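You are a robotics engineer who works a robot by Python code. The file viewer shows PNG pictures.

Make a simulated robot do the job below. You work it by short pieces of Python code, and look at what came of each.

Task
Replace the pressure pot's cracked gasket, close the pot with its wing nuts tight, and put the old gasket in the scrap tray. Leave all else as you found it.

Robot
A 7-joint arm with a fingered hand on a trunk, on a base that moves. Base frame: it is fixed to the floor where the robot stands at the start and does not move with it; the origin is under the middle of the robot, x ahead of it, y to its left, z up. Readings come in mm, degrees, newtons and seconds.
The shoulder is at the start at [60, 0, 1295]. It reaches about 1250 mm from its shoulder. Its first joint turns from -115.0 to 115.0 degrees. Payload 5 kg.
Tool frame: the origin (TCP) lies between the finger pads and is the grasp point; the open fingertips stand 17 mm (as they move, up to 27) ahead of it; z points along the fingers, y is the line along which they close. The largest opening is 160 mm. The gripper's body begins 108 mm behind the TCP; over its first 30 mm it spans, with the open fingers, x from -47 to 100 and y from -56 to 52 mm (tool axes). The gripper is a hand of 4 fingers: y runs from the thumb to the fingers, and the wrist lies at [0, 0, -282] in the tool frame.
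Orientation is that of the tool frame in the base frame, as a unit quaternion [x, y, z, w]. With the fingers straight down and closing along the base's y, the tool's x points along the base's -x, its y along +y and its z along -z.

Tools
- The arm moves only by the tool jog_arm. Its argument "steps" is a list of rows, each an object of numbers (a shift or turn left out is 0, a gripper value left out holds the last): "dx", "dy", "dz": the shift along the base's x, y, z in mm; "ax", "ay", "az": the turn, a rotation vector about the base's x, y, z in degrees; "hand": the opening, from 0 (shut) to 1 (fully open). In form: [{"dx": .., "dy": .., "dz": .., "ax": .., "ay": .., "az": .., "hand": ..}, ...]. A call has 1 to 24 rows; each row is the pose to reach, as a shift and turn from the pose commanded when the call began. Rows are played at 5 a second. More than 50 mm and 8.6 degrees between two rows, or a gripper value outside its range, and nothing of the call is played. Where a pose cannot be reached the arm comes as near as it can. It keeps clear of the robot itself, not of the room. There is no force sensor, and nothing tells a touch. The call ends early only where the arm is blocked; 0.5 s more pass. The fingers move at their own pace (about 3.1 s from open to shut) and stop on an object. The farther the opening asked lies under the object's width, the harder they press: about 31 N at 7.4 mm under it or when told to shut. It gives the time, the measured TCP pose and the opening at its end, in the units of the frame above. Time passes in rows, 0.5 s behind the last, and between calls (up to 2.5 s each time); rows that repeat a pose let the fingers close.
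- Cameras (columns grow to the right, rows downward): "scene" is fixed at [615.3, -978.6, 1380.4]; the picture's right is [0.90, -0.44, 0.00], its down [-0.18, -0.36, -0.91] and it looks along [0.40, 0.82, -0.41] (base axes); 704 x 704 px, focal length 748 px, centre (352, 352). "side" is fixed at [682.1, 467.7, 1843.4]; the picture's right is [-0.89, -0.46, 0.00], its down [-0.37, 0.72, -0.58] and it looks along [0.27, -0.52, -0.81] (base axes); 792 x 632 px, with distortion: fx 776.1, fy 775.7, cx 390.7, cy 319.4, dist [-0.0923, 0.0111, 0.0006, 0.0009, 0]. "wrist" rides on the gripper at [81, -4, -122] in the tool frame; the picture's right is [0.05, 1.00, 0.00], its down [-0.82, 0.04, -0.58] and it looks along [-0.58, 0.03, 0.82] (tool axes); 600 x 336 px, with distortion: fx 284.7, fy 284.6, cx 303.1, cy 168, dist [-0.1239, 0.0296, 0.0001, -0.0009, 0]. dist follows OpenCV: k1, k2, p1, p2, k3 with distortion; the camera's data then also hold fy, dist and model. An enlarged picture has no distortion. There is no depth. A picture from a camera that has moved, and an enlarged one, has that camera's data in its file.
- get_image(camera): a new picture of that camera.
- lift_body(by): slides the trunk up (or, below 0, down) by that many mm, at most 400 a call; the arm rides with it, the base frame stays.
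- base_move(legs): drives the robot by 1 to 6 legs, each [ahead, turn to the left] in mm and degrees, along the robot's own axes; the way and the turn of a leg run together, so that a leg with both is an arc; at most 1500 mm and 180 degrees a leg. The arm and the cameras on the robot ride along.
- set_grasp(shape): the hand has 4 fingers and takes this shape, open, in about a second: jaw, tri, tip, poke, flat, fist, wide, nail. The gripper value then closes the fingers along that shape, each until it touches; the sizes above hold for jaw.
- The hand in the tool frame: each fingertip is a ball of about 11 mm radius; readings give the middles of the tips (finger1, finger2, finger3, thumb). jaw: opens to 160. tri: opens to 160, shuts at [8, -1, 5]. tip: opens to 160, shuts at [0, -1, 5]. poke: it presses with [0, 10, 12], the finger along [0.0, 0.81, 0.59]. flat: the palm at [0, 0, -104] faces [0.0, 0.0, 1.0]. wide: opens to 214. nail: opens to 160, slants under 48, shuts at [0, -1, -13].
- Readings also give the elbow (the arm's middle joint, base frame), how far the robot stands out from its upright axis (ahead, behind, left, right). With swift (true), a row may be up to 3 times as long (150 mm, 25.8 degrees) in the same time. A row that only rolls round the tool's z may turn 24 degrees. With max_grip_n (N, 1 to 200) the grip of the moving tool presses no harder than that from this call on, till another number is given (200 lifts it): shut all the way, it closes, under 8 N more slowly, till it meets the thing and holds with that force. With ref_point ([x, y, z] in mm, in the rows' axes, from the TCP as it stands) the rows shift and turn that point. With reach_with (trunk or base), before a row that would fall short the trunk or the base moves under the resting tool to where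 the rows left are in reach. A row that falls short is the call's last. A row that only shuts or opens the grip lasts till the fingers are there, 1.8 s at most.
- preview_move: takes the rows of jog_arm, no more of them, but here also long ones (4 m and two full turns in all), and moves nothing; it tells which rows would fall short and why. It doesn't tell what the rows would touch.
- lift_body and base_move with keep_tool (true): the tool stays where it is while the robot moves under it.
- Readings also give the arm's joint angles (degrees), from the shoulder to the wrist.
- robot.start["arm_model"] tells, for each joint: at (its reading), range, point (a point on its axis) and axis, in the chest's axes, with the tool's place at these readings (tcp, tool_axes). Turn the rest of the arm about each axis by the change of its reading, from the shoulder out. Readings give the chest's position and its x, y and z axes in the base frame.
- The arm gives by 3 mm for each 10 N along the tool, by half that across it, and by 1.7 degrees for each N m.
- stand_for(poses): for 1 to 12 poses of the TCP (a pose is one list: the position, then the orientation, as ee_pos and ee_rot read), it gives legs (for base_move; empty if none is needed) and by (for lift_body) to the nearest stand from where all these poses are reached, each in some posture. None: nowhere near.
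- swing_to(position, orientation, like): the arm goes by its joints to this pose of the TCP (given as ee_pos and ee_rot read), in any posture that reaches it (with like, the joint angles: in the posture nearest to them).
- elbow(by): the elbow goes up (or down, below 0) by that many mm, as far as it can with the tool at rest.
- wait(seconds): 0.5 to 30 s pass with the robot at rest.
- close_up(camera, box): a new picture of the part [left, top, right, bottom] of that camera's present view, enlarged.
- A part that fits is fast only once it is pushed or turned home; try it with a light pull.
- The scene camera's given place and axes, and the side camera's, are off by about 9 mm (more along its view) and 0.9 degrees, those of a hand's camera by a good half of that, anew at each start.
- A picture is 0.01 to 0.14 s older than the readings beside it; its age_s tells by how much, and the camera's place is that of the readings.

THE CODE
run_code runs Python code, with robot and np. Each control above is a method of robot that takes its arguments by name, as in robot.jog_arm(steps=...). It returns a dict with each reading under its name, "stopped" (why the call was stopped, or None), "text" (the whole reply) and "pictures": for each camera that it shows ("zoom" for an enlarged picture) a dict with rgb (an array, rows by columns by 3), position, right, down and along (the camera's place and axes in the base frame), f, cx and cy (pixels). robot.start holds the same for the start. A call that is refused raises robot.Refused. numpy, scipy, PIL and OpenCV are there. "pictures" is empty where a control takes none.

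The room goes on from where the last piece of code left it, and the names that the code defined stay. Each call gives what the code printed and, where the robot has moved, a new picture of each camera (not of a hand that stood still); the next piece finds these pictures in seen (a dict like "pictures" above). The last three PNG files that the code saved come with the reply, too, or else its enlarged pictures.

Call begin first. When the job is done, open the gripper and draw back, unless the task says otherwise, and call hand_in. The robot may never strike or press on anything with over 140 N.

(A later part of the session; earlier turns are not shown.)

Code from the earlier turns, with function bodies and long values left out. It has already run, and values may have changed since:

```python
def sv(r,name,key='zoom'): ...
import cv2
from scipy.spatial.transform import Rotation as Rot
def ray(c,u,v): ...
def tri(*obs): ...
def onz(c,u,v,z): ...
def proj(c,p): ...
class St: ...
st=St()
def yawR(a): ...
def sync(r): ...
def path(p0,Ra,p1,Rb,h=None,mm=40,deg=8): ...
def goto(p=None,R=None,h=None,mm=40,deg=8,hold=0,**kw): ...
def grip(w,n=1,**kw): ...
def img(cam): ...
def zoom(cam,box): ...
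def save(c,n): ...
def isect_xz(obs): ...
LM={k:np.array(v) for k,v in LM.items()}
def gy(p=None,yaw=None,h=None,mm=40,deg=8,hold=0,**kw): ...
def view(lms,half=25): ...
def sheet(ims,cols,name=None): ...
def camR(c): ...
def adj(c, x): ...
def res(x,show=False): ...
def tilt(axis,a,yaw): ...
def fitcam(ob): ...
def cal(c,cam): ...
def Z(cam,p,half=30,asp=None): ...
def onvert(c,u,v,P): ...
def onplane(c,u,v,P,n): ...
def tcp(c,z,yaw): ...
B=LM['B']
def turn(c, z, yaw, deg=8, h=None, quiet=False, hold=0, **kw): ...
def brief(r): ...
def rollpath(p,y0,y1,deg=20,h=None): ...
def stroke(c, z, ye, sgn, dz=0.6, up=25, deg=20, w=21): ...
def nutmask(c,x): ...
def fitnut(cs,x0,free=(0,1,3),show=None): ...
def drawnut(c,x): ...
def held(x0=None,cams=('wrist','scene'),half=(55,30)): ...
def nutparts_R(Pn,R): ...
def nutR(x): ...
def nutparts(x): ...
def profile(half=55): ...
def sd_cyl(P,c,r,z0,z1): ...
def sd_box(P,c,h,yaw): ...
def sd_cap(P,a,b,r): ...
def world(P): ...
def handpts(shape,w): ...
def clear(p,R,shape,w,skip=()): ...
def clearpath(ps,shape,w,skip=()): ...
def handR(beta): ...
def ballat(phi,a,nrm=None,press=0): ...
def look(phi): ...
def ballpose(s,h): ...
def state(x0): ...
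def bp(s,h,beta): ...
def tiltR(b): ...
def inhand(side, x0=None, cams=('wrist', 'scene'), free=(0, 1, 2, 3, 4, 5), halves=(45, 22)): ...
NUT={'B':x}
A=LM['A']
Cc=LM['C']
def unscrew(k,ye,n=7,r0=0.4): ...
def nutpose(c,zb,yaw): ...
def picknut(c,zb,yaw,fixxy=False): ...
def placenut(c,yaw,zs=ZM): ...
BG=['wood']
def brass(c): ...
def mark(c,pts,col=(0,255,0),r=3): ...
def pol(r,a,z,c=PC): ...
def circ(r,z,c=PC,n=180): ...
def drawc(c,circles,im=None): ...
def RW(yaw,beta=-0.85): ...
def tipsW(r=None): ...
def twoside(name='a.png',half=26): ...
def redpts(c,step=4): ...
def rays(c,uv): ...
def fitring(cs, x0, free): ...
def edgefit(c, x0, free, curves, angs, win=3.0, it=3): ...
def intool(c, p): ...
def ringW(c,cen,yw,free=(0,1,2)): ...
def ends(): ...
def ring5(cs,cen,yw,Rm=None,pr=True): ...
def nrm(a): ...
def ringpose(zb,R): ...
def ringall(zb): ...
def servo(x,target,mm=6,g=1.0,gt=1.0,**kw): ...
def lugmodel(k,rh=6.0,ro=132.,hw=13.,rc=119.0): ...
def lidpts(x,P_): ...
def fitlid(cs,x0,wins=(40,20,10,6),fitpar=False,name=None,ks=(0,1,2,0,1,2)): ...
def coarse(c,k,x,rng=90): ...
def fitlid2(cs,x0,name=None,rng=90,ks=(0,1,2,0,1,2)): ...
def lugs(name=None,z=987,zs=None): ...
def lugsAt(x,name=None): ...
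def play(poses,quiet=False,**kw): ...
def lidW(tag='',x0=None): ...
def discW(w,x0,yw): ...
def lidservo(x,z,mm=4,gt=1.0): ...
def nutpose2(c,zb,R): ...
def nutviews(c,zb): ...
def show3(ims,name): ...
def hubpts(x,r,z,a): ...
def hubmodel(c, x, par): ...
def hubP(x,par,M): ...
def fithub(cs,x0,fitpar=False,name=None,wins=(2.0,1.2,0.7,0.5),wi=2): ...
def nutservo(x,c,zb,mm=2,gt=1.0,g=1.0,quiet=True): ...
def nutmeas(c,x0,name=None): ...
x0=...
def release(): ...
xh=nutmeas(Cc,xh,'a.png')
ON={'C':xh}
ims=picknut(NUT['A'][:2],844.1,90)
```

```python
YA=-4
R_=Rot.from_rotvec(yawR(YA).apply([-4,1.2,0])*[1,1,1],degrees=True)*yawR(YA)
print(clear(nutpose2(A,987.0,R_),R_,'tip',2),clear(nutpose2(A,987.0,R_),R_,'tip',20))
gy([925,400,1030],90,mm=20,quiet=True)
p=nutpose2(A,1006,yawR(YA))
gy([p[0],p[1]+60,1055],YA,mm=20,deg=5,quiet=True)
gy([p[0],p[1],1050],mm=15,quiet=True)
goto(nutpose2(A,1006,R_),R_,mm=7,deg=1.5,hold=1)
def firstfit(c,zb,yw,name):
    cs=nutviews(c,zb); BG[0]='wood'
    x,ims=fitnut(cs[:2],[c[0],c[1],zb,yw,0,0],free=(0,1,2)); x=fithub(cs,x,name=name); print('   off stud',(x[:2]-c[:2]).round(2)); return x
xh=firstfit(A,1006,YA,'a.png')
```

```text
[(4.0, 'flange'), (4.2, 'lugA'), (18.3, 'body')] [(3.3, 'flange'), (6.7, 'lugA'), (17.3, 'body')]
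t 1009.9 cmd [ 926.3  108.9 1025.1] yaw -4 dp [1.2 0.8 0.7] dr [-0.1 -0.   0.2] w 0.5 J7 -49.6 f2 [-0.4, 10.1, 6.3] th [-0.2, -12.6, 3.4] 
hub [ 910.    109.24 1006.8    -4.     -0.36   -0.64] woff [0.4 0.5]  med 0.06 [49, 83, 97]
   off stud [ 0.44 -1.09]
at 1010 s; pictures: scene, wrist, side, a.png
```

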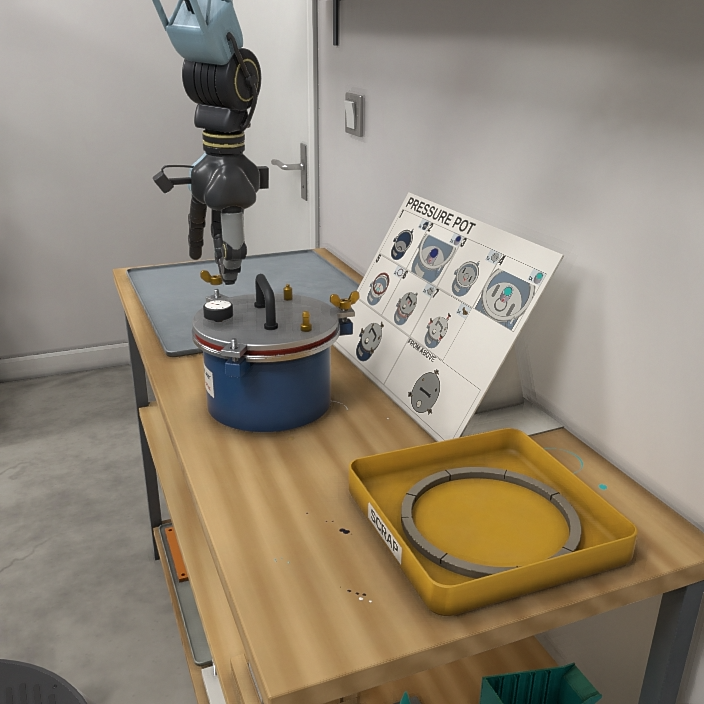

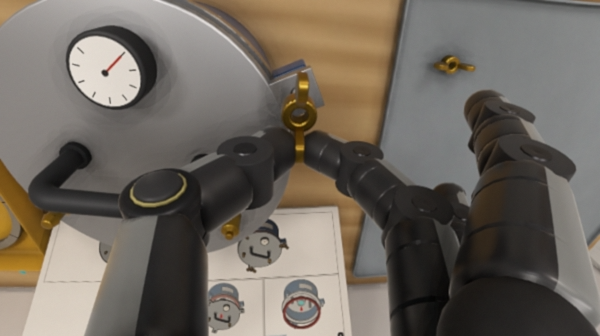

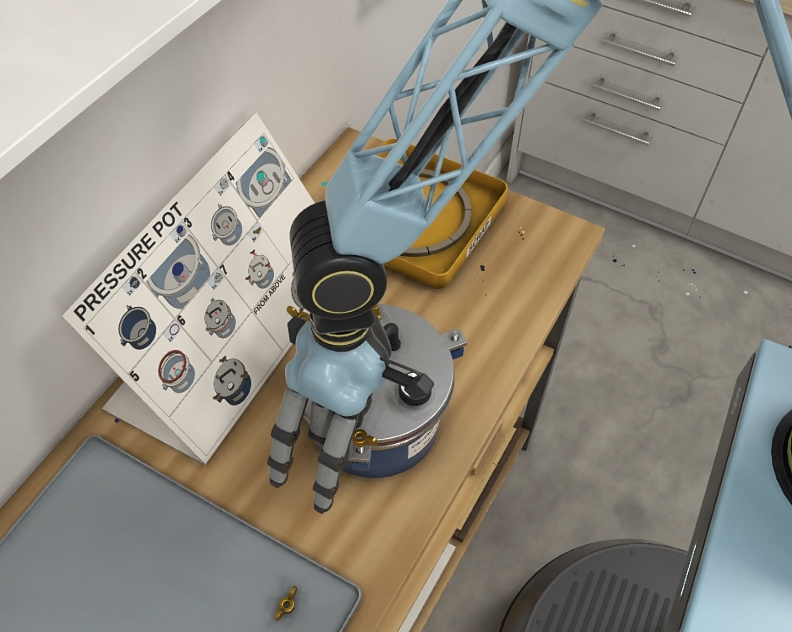

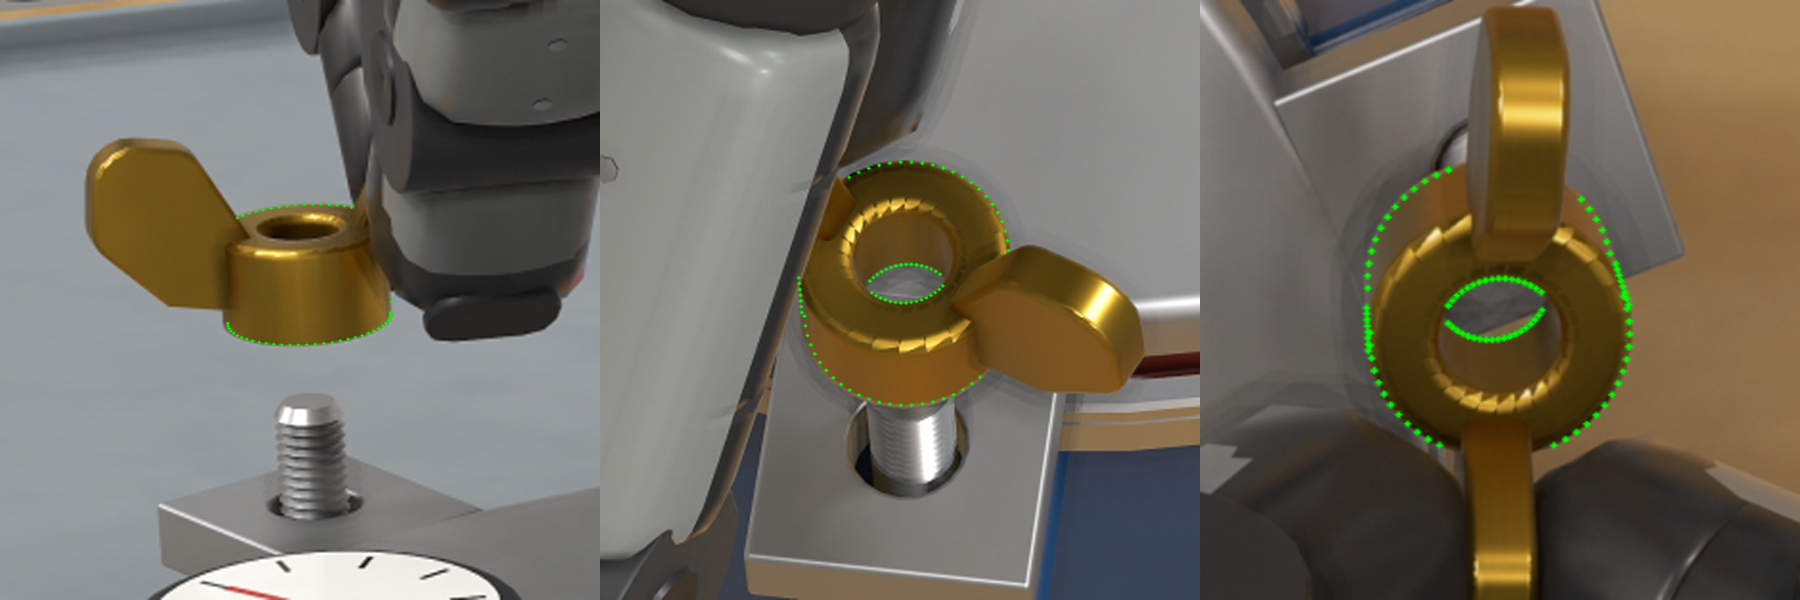

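```python
def insert(xh,c,zrest,names=('a.png','b.png')):
    x0=nutservo(xh,c,999.3); xh=nutmeas(c,x0)
    for i in range(4):
        x0=nutservo(xh,c,998-0.2*i,gt=0.5,g=0.6,mm=1); xh=nutmeas(c,x0)
        if np.hypot(*(xh[:2]-c[:2]))<0.7: break
    else: return xh,False
    x0=nutservo(xh,c,993,gt=0,g=0.4,mm=1,quiet=False); xh=nutmeas(c,x0,names[0])
    if abs(xh[2]-993)<1.3 and np.abs(xh[4:6]).max()<4:
        x0=nutservo(xh,c,zrest+0.7,gt=0,g=0.5,mm=1,quiet=False); xh=nutmeas(c,x0,names[1])
        return xh,xh[2]<zrest+2
    return xh,False
xh,ok=insert(xh,A,987.6); print(ok)
```

```text
hub [909.72 111.56 999.18  -4.    -0.12  -0.29] woff [ 0.1 -0.3]  med 0.07 [48, 83, 97]
   off stud [0.16 1.23]
hub [908.98 110.35 997.95  -4.     0.14   0.35] woff [-0.3  0.6]  med 0.06 [49, 83, 97]
   off stud [-0.58  0.02]
t 1012.9 cmd [ 926.2  109.1 1011.3] yaw -4 dp [0.9 1.  0.1] dr [-0.2  0.1  0.2] w 0.5 J7 -49.6 f2 [-0.4, 10.1, 6.3] th [-0.2, -12.6, 3.4] 
hub [909.08 110.32 993.11  -4.     0.55   0.6 ] woff [ 0.4 -0.9]  med 0.07 [49, 77, 89]
   off stud [-0.48 -0.01]
t 1014.3 cmd [ 926.4  109.1 1006.5] yaw -4 dp [0.9 0.6 0.1] dr [-0.2  0.1  0.2] w 0.5 J7 -49.2 f2 [-0.4, 10.1, 6.3] th [-0.2, -12.6, 3.4] 
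hub [909.54 110.46 987.97  -4.    -0.23   0.23] woff [ 0.2 -0.4]  med 0.08 [48, 65, 78]
   off stud [-0.02  0.13]
True
at 1014 s; pictures: scene, wrist, side, a.png, b.png
```

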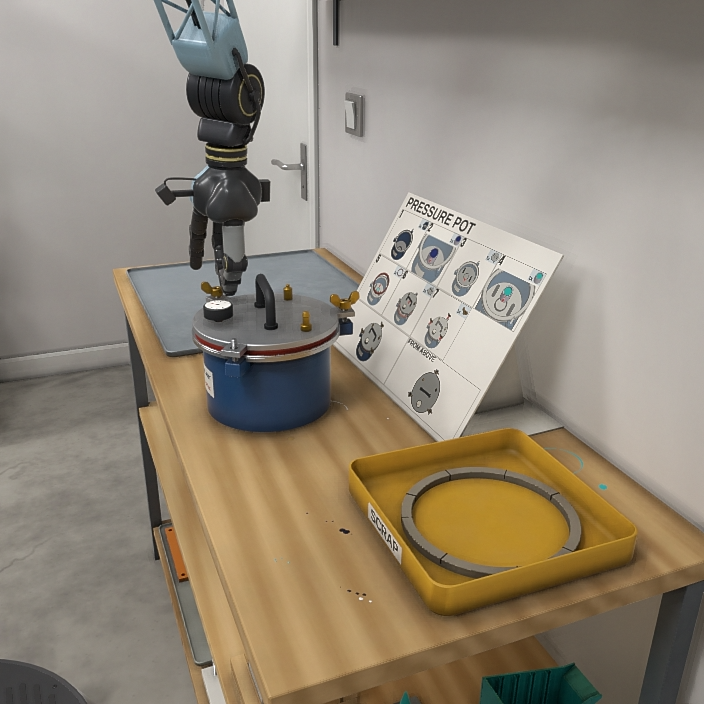

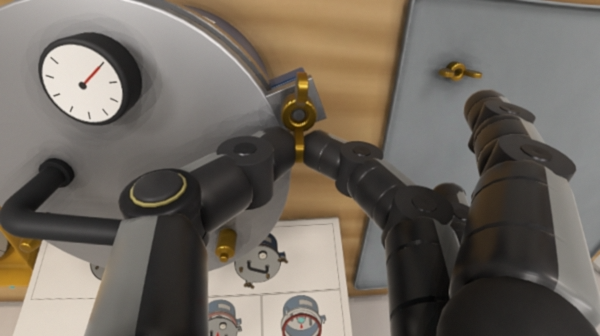

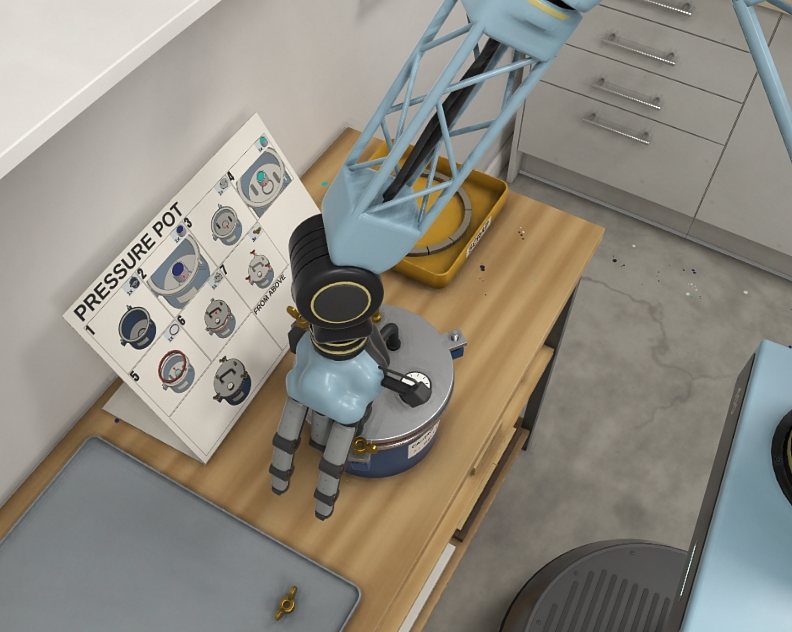

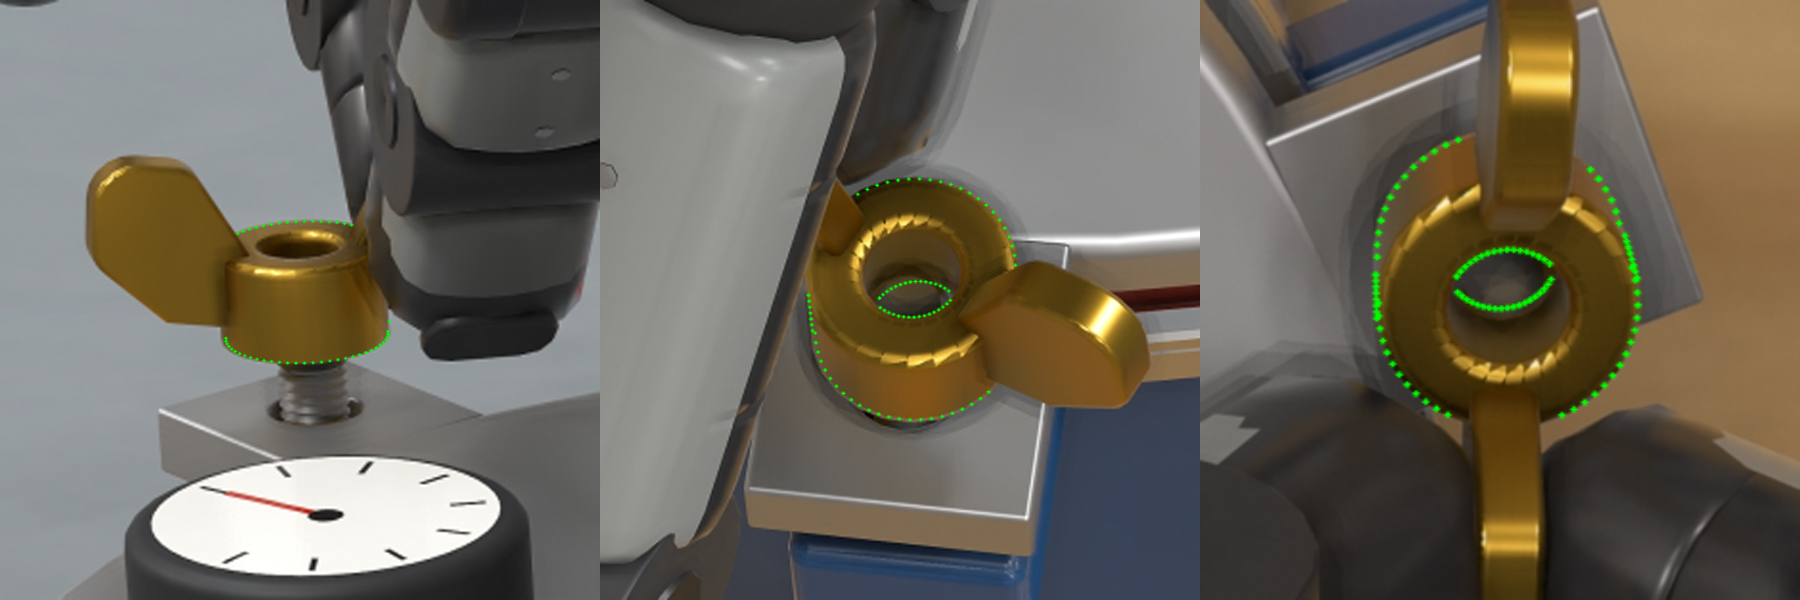

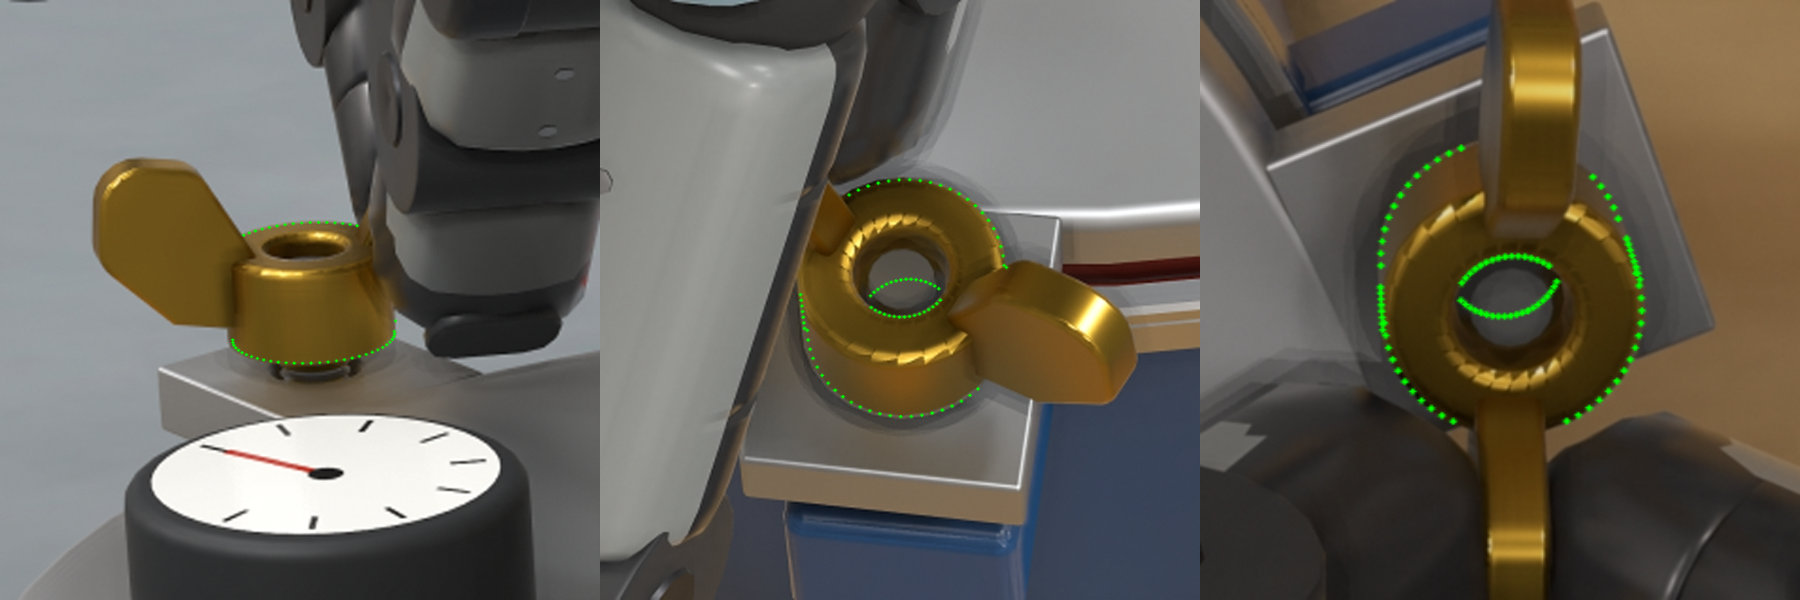

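```python
release()
ON['A']=nutmeas(A,xh,'a.png')
goto([st.p[0],st.p[1]+30,1060],yawR(YA),mm=15,quiet=True); st.yaw=YA
grip(18,n=1,max_grip_n=200,quiet=True)
gy([925,312,1040],86,mm=35,quiet=True)
BG[0]='mat'
ims=picknut(NUT['B'][:2],844.1,86)
gy(st.p+[0,0,10],mm=2.5,quiet=True)
gy(st.p+[0,0,30],mm=8,hold=1)
sheet(ims,3,'b.png')
for yw in (80,90,100):
    R_=Rot.from_rotvec(yawR(yw).apply([-4,1.2,0]),degrees=True)*yawR(yw); p=nutpose2(B,987.5,R_); print(yw,clear(p,R_,'tip',2),clear(p,R_,'tip',20))
```

```text
hub [909.62 110.41 987.75  -4.    -0.08   0.21] woff [0.5 1.3]  med 0.08 [42, 65, 84]
   off stud [0.06 0.08]
seen [926.35 291.39 844.1   88.03   0.     0.  ]
t 1027.2 cmd [926.  308.2 863.5] yaw 88.0 dp [-0.2  1.7  1.3] dr [ 0.2  0.2 -0.1] w 18.3 J7 -93.3 f2 [0.0, 20.0, 7.6] th [-0.5, -22.1, 4.5] 
t 1030.3 cmd [926.  308.2 863.5] yaw 88.0 dp [-0.4  1.4  1.2] dr [0.  0.2 0. ] w 0.8 J7 -93.3 f2 [0.0, 8.9, 6.3] th [0.3, -13.0, 3.8] 
t 1032.7 cmd [926.  308.2 903.5] yaw 88.0 dp [ 0.7  1.5 -0.2] dr [0.  0.2 0. ] w 0.8 J7 -96.0 f2 [0.0, 8.9, 6.3] th [0.3, -13.0, 3.8] 
80 [(4.5, 'flange'), (4.9, 'lugB'), (18.6, 'body')] [(3.8, 'flange'), (5.8, 'lugB'), (17.8, 'body')]
90 [(4.5, 'flange'), (4.9, 'lugB'), (17.6, 'handle')] [(3.8, 'flange'), (6.5, 'lugB'), (16.2, 'handle')]
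100 [(4.5, 'flange'), (4.8, 'lugB'), (13.2, 'handle')] [(3.8, 'flange'), (6.8, 'lugB'), (11.0, 'handle')]
at 1033 s; pictures: scene, wrist, side, a.png, b.png
```

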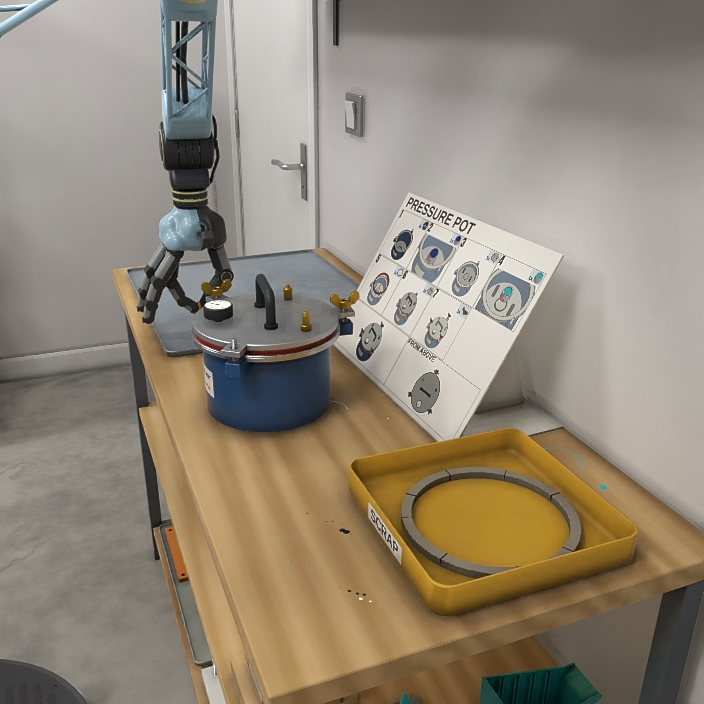

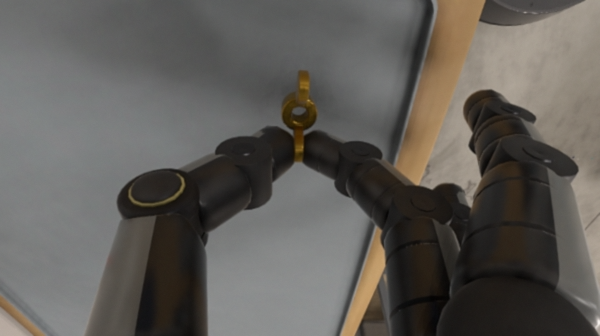

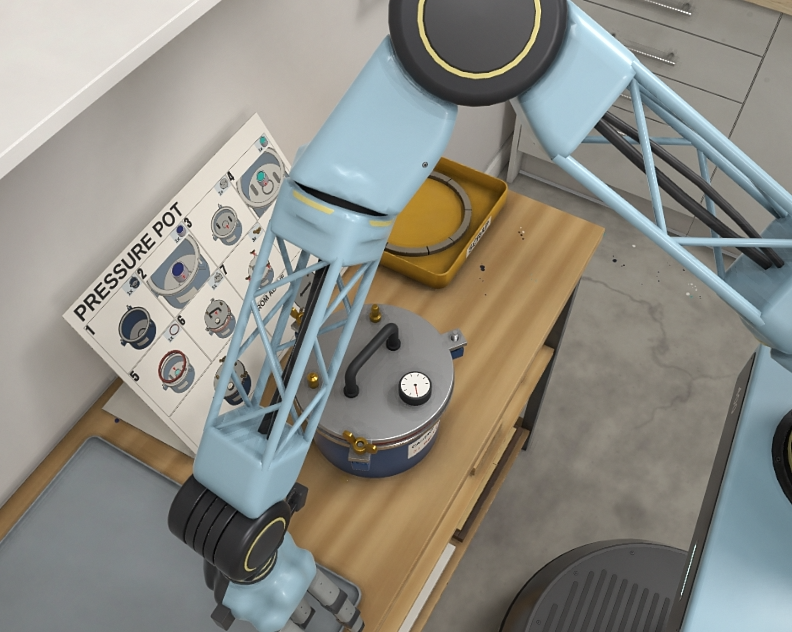

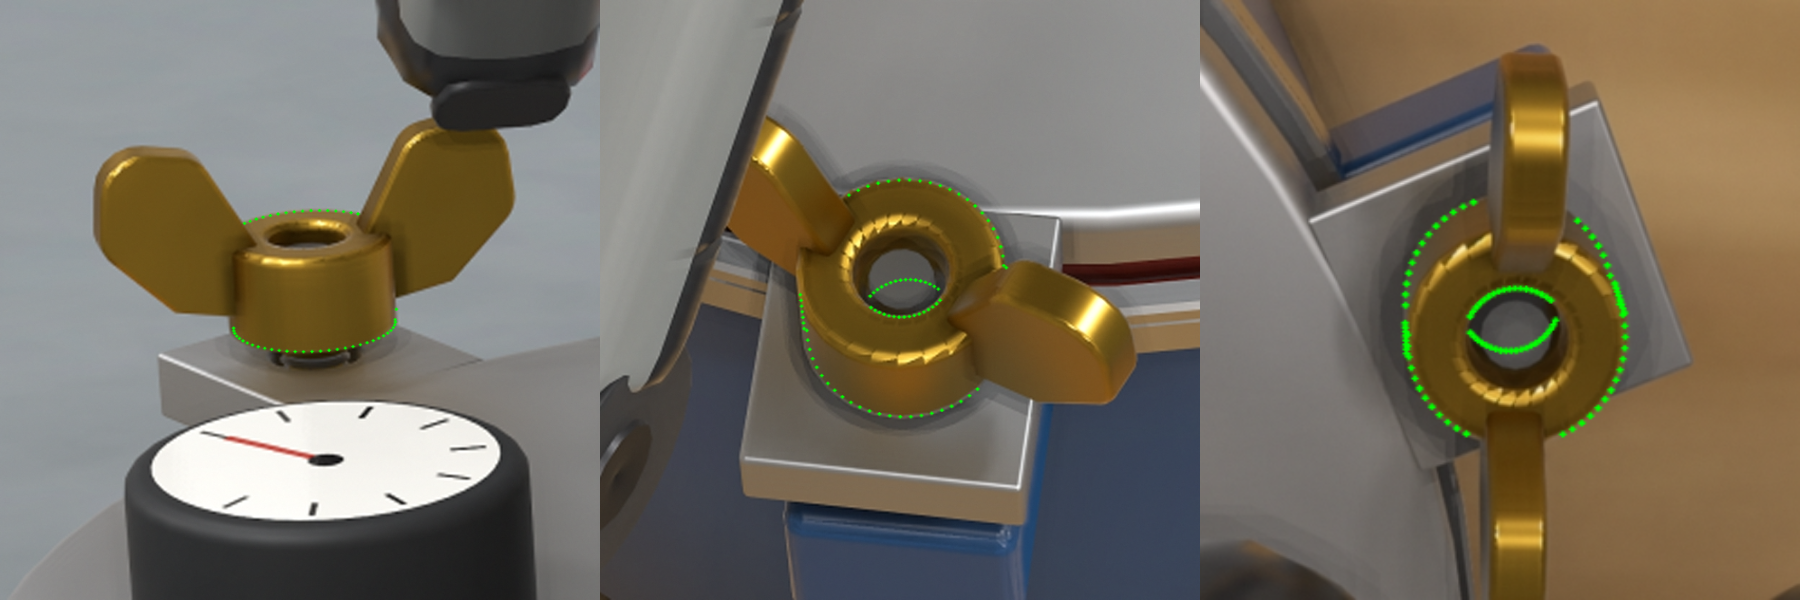

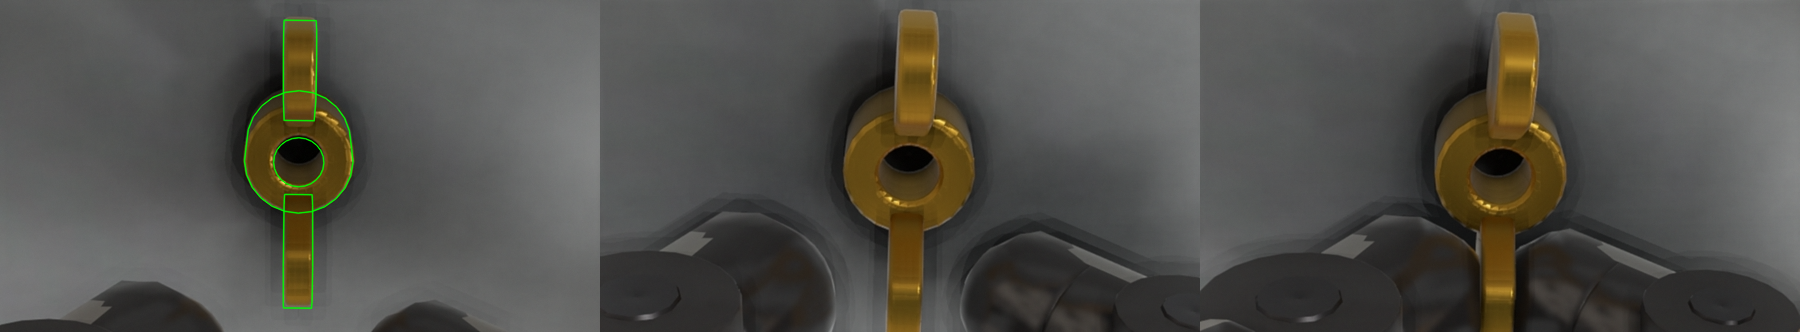

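```python
YB=88
R_=Rot.from_rotvec(yawR(YB).apply([-4,1.2,0]),degrees=True)*yawR(YB)
p=nutpose2(B,1006,R_); d=p-st.p; a=(R_*st.R.inv()).as_rotvec(degrees=True)
print(robot.preview_move(steps=[dict(dz=165.),dict(dx=d[0],dy=d[1],dz=165.),dict(dx=d[0],dy=d[1],dz=d[2]-20,ax=a[0],ay=a[1],az=a[2])])['text'])
gy([915,300,1068],YB,mm=20,quiet=True)
gy([p[0],p[1]+20,1068],mm=20,quiet=True)
gy([p[0],p[1],1060],mm=10,quiet=True)
goto(p,R_,mm=7,deg=1.5,hold=1)
cs=nutviews(B,1006); BG[0]='wood'
x,ims=fitnut([cs[0],cs[2]],[B[0],B[1],1006,YB,0,0],free=(0,1,2)); print(x.round(1))
xh=fithub(cs,x,name='a.png'); print(xh[:2]-B[:2])
```

```text
every row is in reach
fingertips at the last pose, as now bent (base frame): [[779.0, -101.0, 1008.0], [866.0, -75.0, 1000.0], [781.0, -41.0, 1008.0], [888.0, -75.0, 1001.0]]
t 1042.3 cmd [ 874.6  -76.  1025.1] yaw 88 dp [1.3 1.5 0.3] dr [ 0.1  0.1 -0.1] w 0.3 J7 -138.3 f2 [0.0, 8.9, 6.3] th [0.3, -13.0, 3.8] 
[ 875.3  -94.8 1006.7   88.     0.     0. ]
hub [ 875.16  -94.79 1006.95   88.      0.45   -0.39] woff [-0.4 -0.5]  med 0.07 [51, 44, 96]
[ 0.76 -2.74]
at 1042 s; pictures: scene, wrist, side, a.png
```

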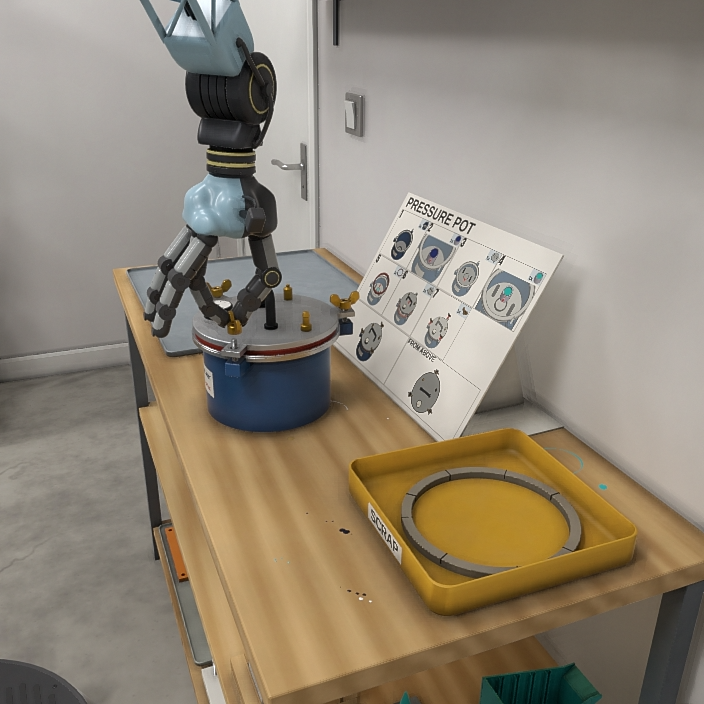

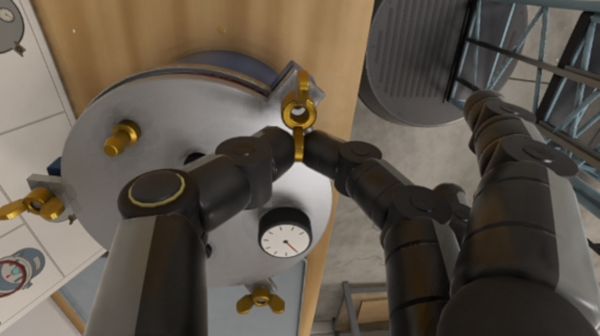

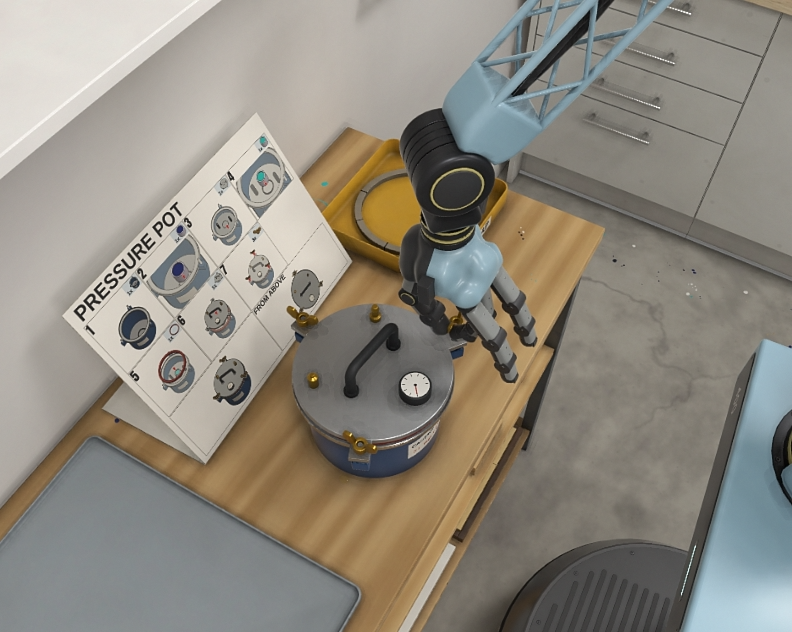

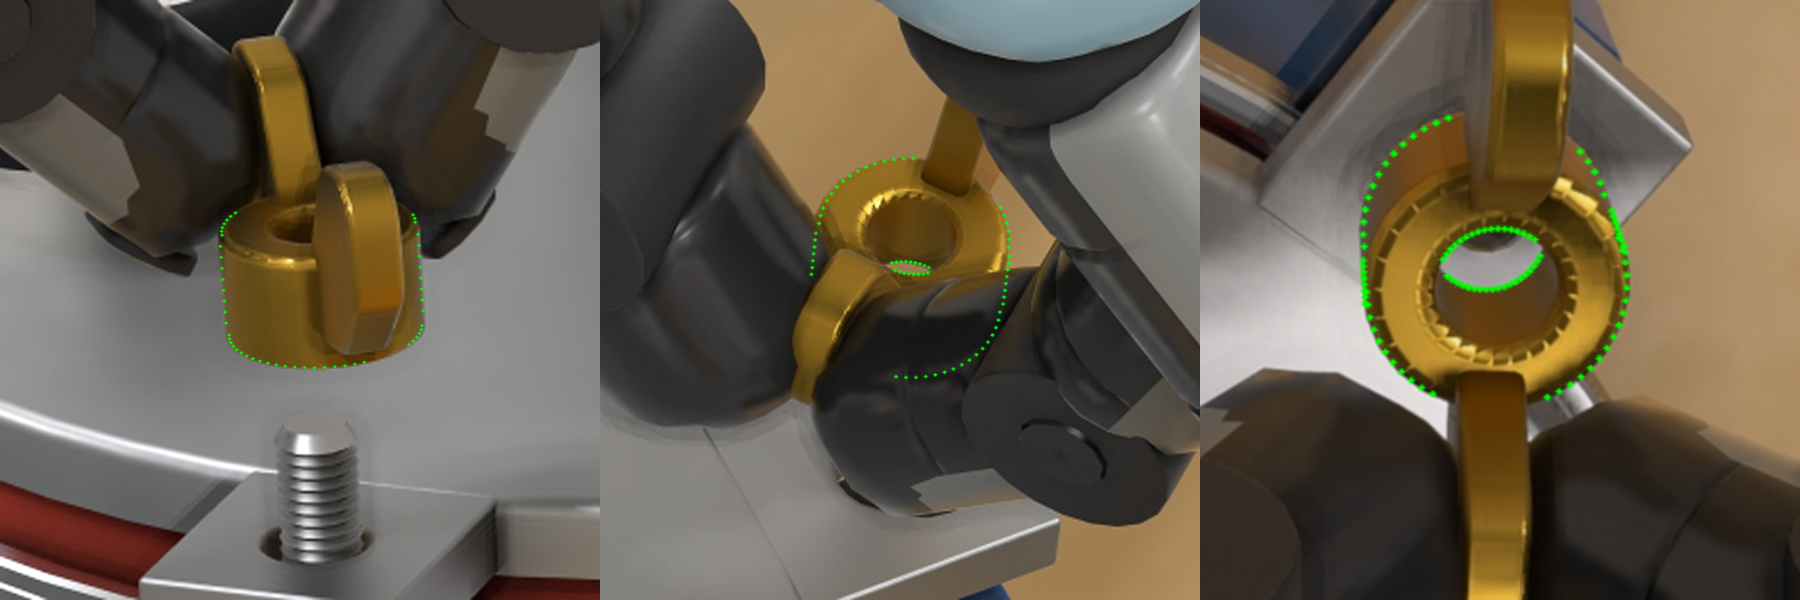

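```python
x0=nutservo(xh,B,1003); xh=nutmeas(B,x0)
xh,ok=insert(xh,B,987.6); print(ok)
```

```text
hub [ 874.88  -92.6  1002.82   88.     -0.34   -0.02] woff [-0.7  1. ]  med 0.07 [53, 44, 96]
   off stud [ 0.48 -0.55]
hub [873.67 -91.61 999.57  88.     0.26   0.47] woff [-0.2  0.2]  med 0.08 [51, 45, 93]
   off stud [-0.73  0.44]
hub [874.77 -92.32 997.45  88.    -0.02   0.14] woff [-0.   1.9]  med 0.11 [52, 46, 21]
   off stud [ 0.37 -0.27]
t 1046.6 cmd [ 873.7  -72.8 1011.6] yaw 88 dp [-0.1  1.   0.4] dr [-0.1  0.2 -0. ] w 0.3 J7 -136.2 f2 [0.0, 8.9, 6.3] th [0.3, -13.0, 3.8] 
hub [874.22 -91.48 993.25  88.     1.25  -0.35] woff [0.2 0. ]  med 0.07 [49, 34, 98]
   off stud [-0.18  0.57]
t 1047.9 cmd [ 873.8  -73.1 1006.6] yaw 88 dp [ 0.3  1.1 -0.9] dr [-0.2  0.3 -0. ] w 0.4 J7 -135.7 f2 [0.0, 8.9, 6.3] th [0.3, -13.0, 3.8] 
hub [874.06 -91.67 987.78  88.     6.33   3.06] woff [-0.1  1.6]  med 0.13 [28, 28, 63]
   off stud [-0.34  0.39]
True
at 1048 s; pictures: scene, wrist, side, a.png, b.png
```

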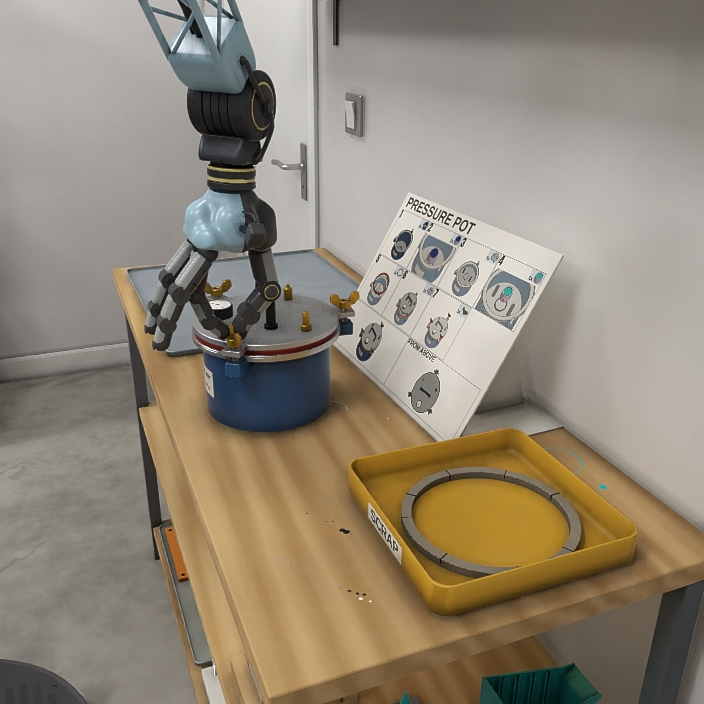

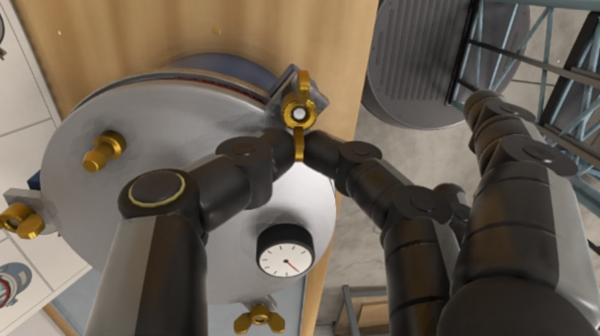

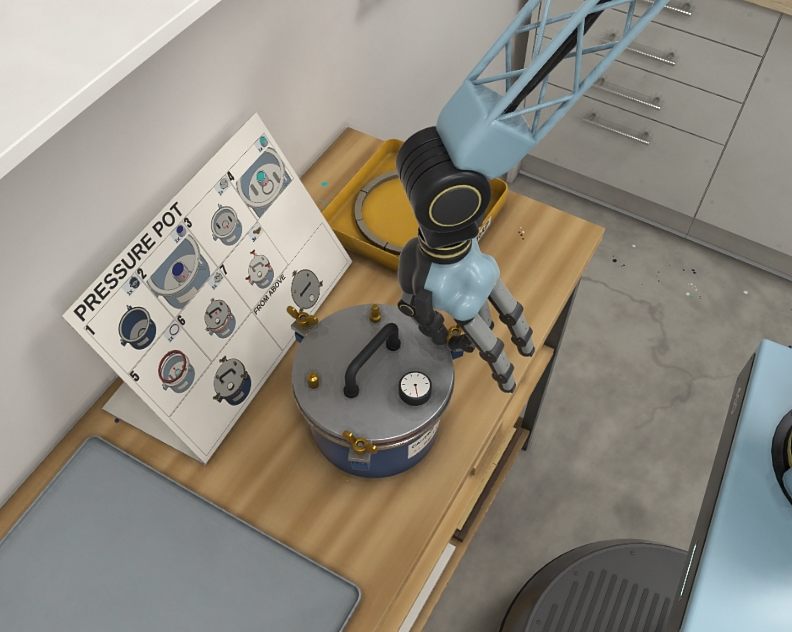

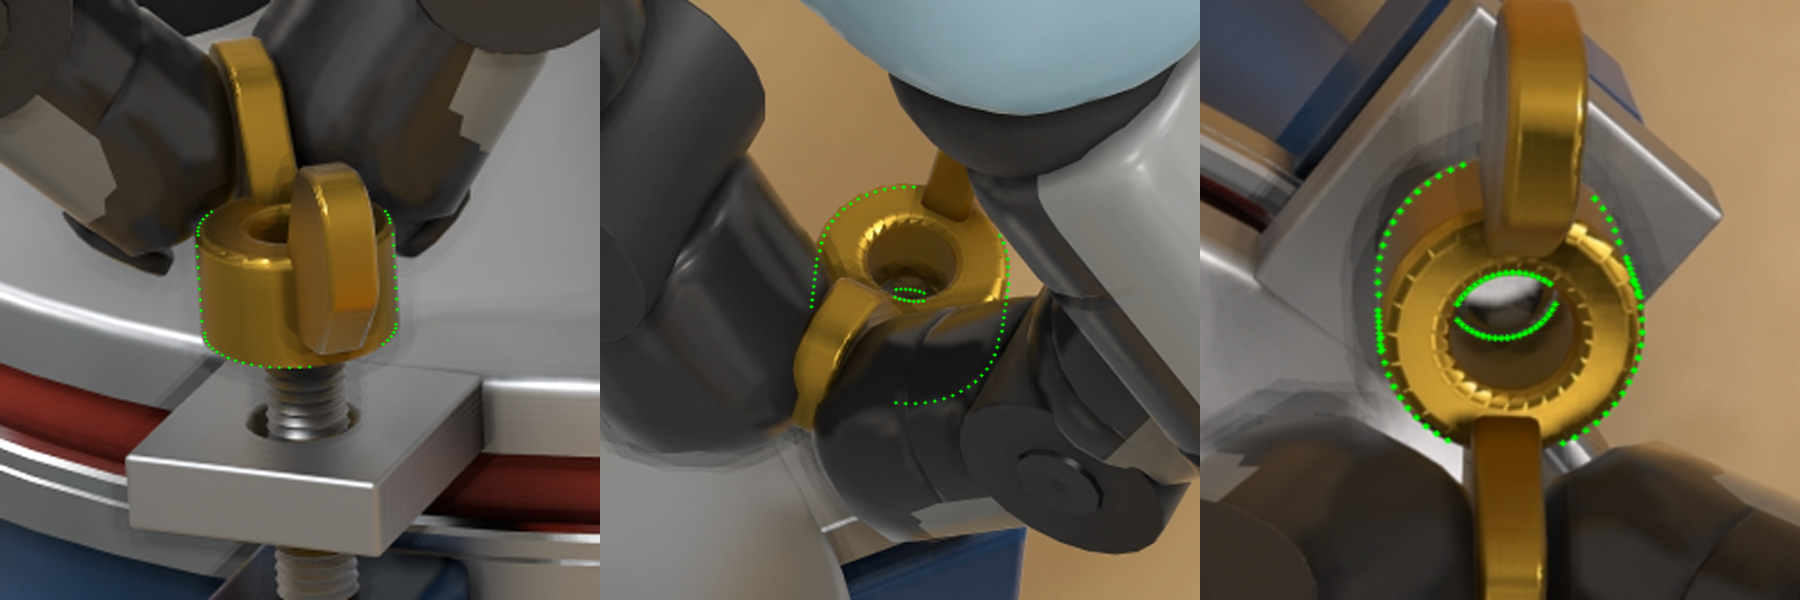

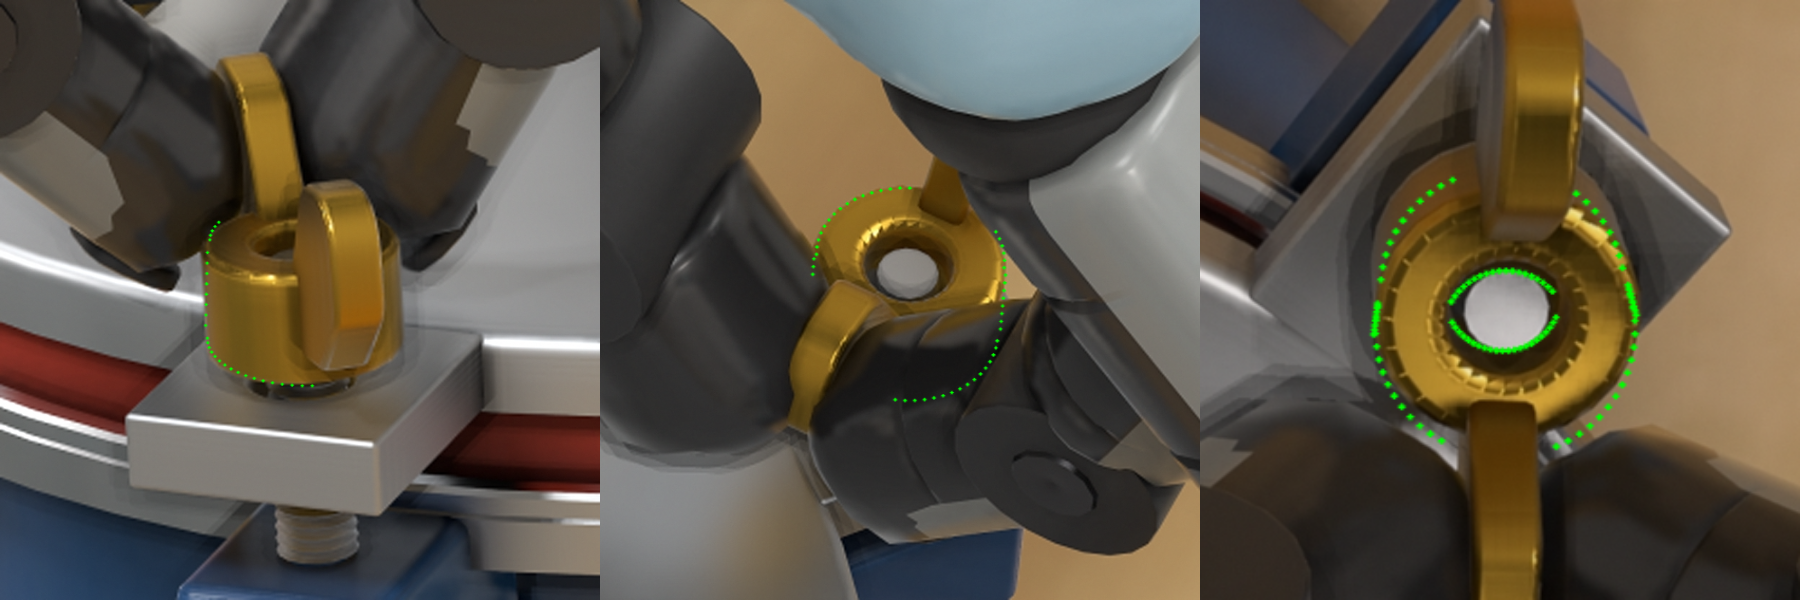

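```python
release()
goto([880,-85,1080],yawR(YB),mm=15,quiet=True); st.yaw=YB
gy([880,-90,1082],40,quiet=True)
r=robot.set_grasp(shape='jaw'); grip(21,n=2,max_grip_n=200)
def seat(k,x0,name=None,cams=('scene','side')):
    c=LM[k]; q=np.array([c[0],c[1],995.]); cs=[Z(cm,q,{'scene':20,'side':24,'wrist':45}[cm]) for cm in cams]
    BG[0]='wood'; x,ims=fitnut(cs,[x0[0],x0[1],x0[2],x0[3],0,0],free=(2,3))
    return x,cs,ims
out=[]
ON['B']=np.array([B[0],B[1],987.6,87,0,0])
for k in 'ABC':
    x,cs,ims=seat(k,ON[k]); print(k,x.round(2)); out+=[cv2.resize(i[:,(i.shape[1]-i.shape[0])//2:(i.shape[1]+i.shape[0])//2],(450,450)) for i in ims]
sheet([out[i] for i in (0,2,4,1,3,5)],3,'a.png')
save(zoom('scene',[385,275,475,365]),'b.png')
```

```text
t 1059.4 cmd [ 880.  -90. 1082.] yaw 40 dp [0.1 0.1 1.2] dr [ 0.3 -0.1 -0. ] w 20.6 J7 -107.3 f2 [-0.2, 15.9, 5.9] th [-0.5, -19.2, 2.6] 
A [909.62 110.41 987.97  -4.84   0.     0.  ]
B [874.4  -92.05 987.46  88.     0.     0.  ]
C [1067.82  -22.05  987.2    -0.63    0.      0.  ]
at 1059 s; pictures: scene, wrist, side, a.png, b.png
```

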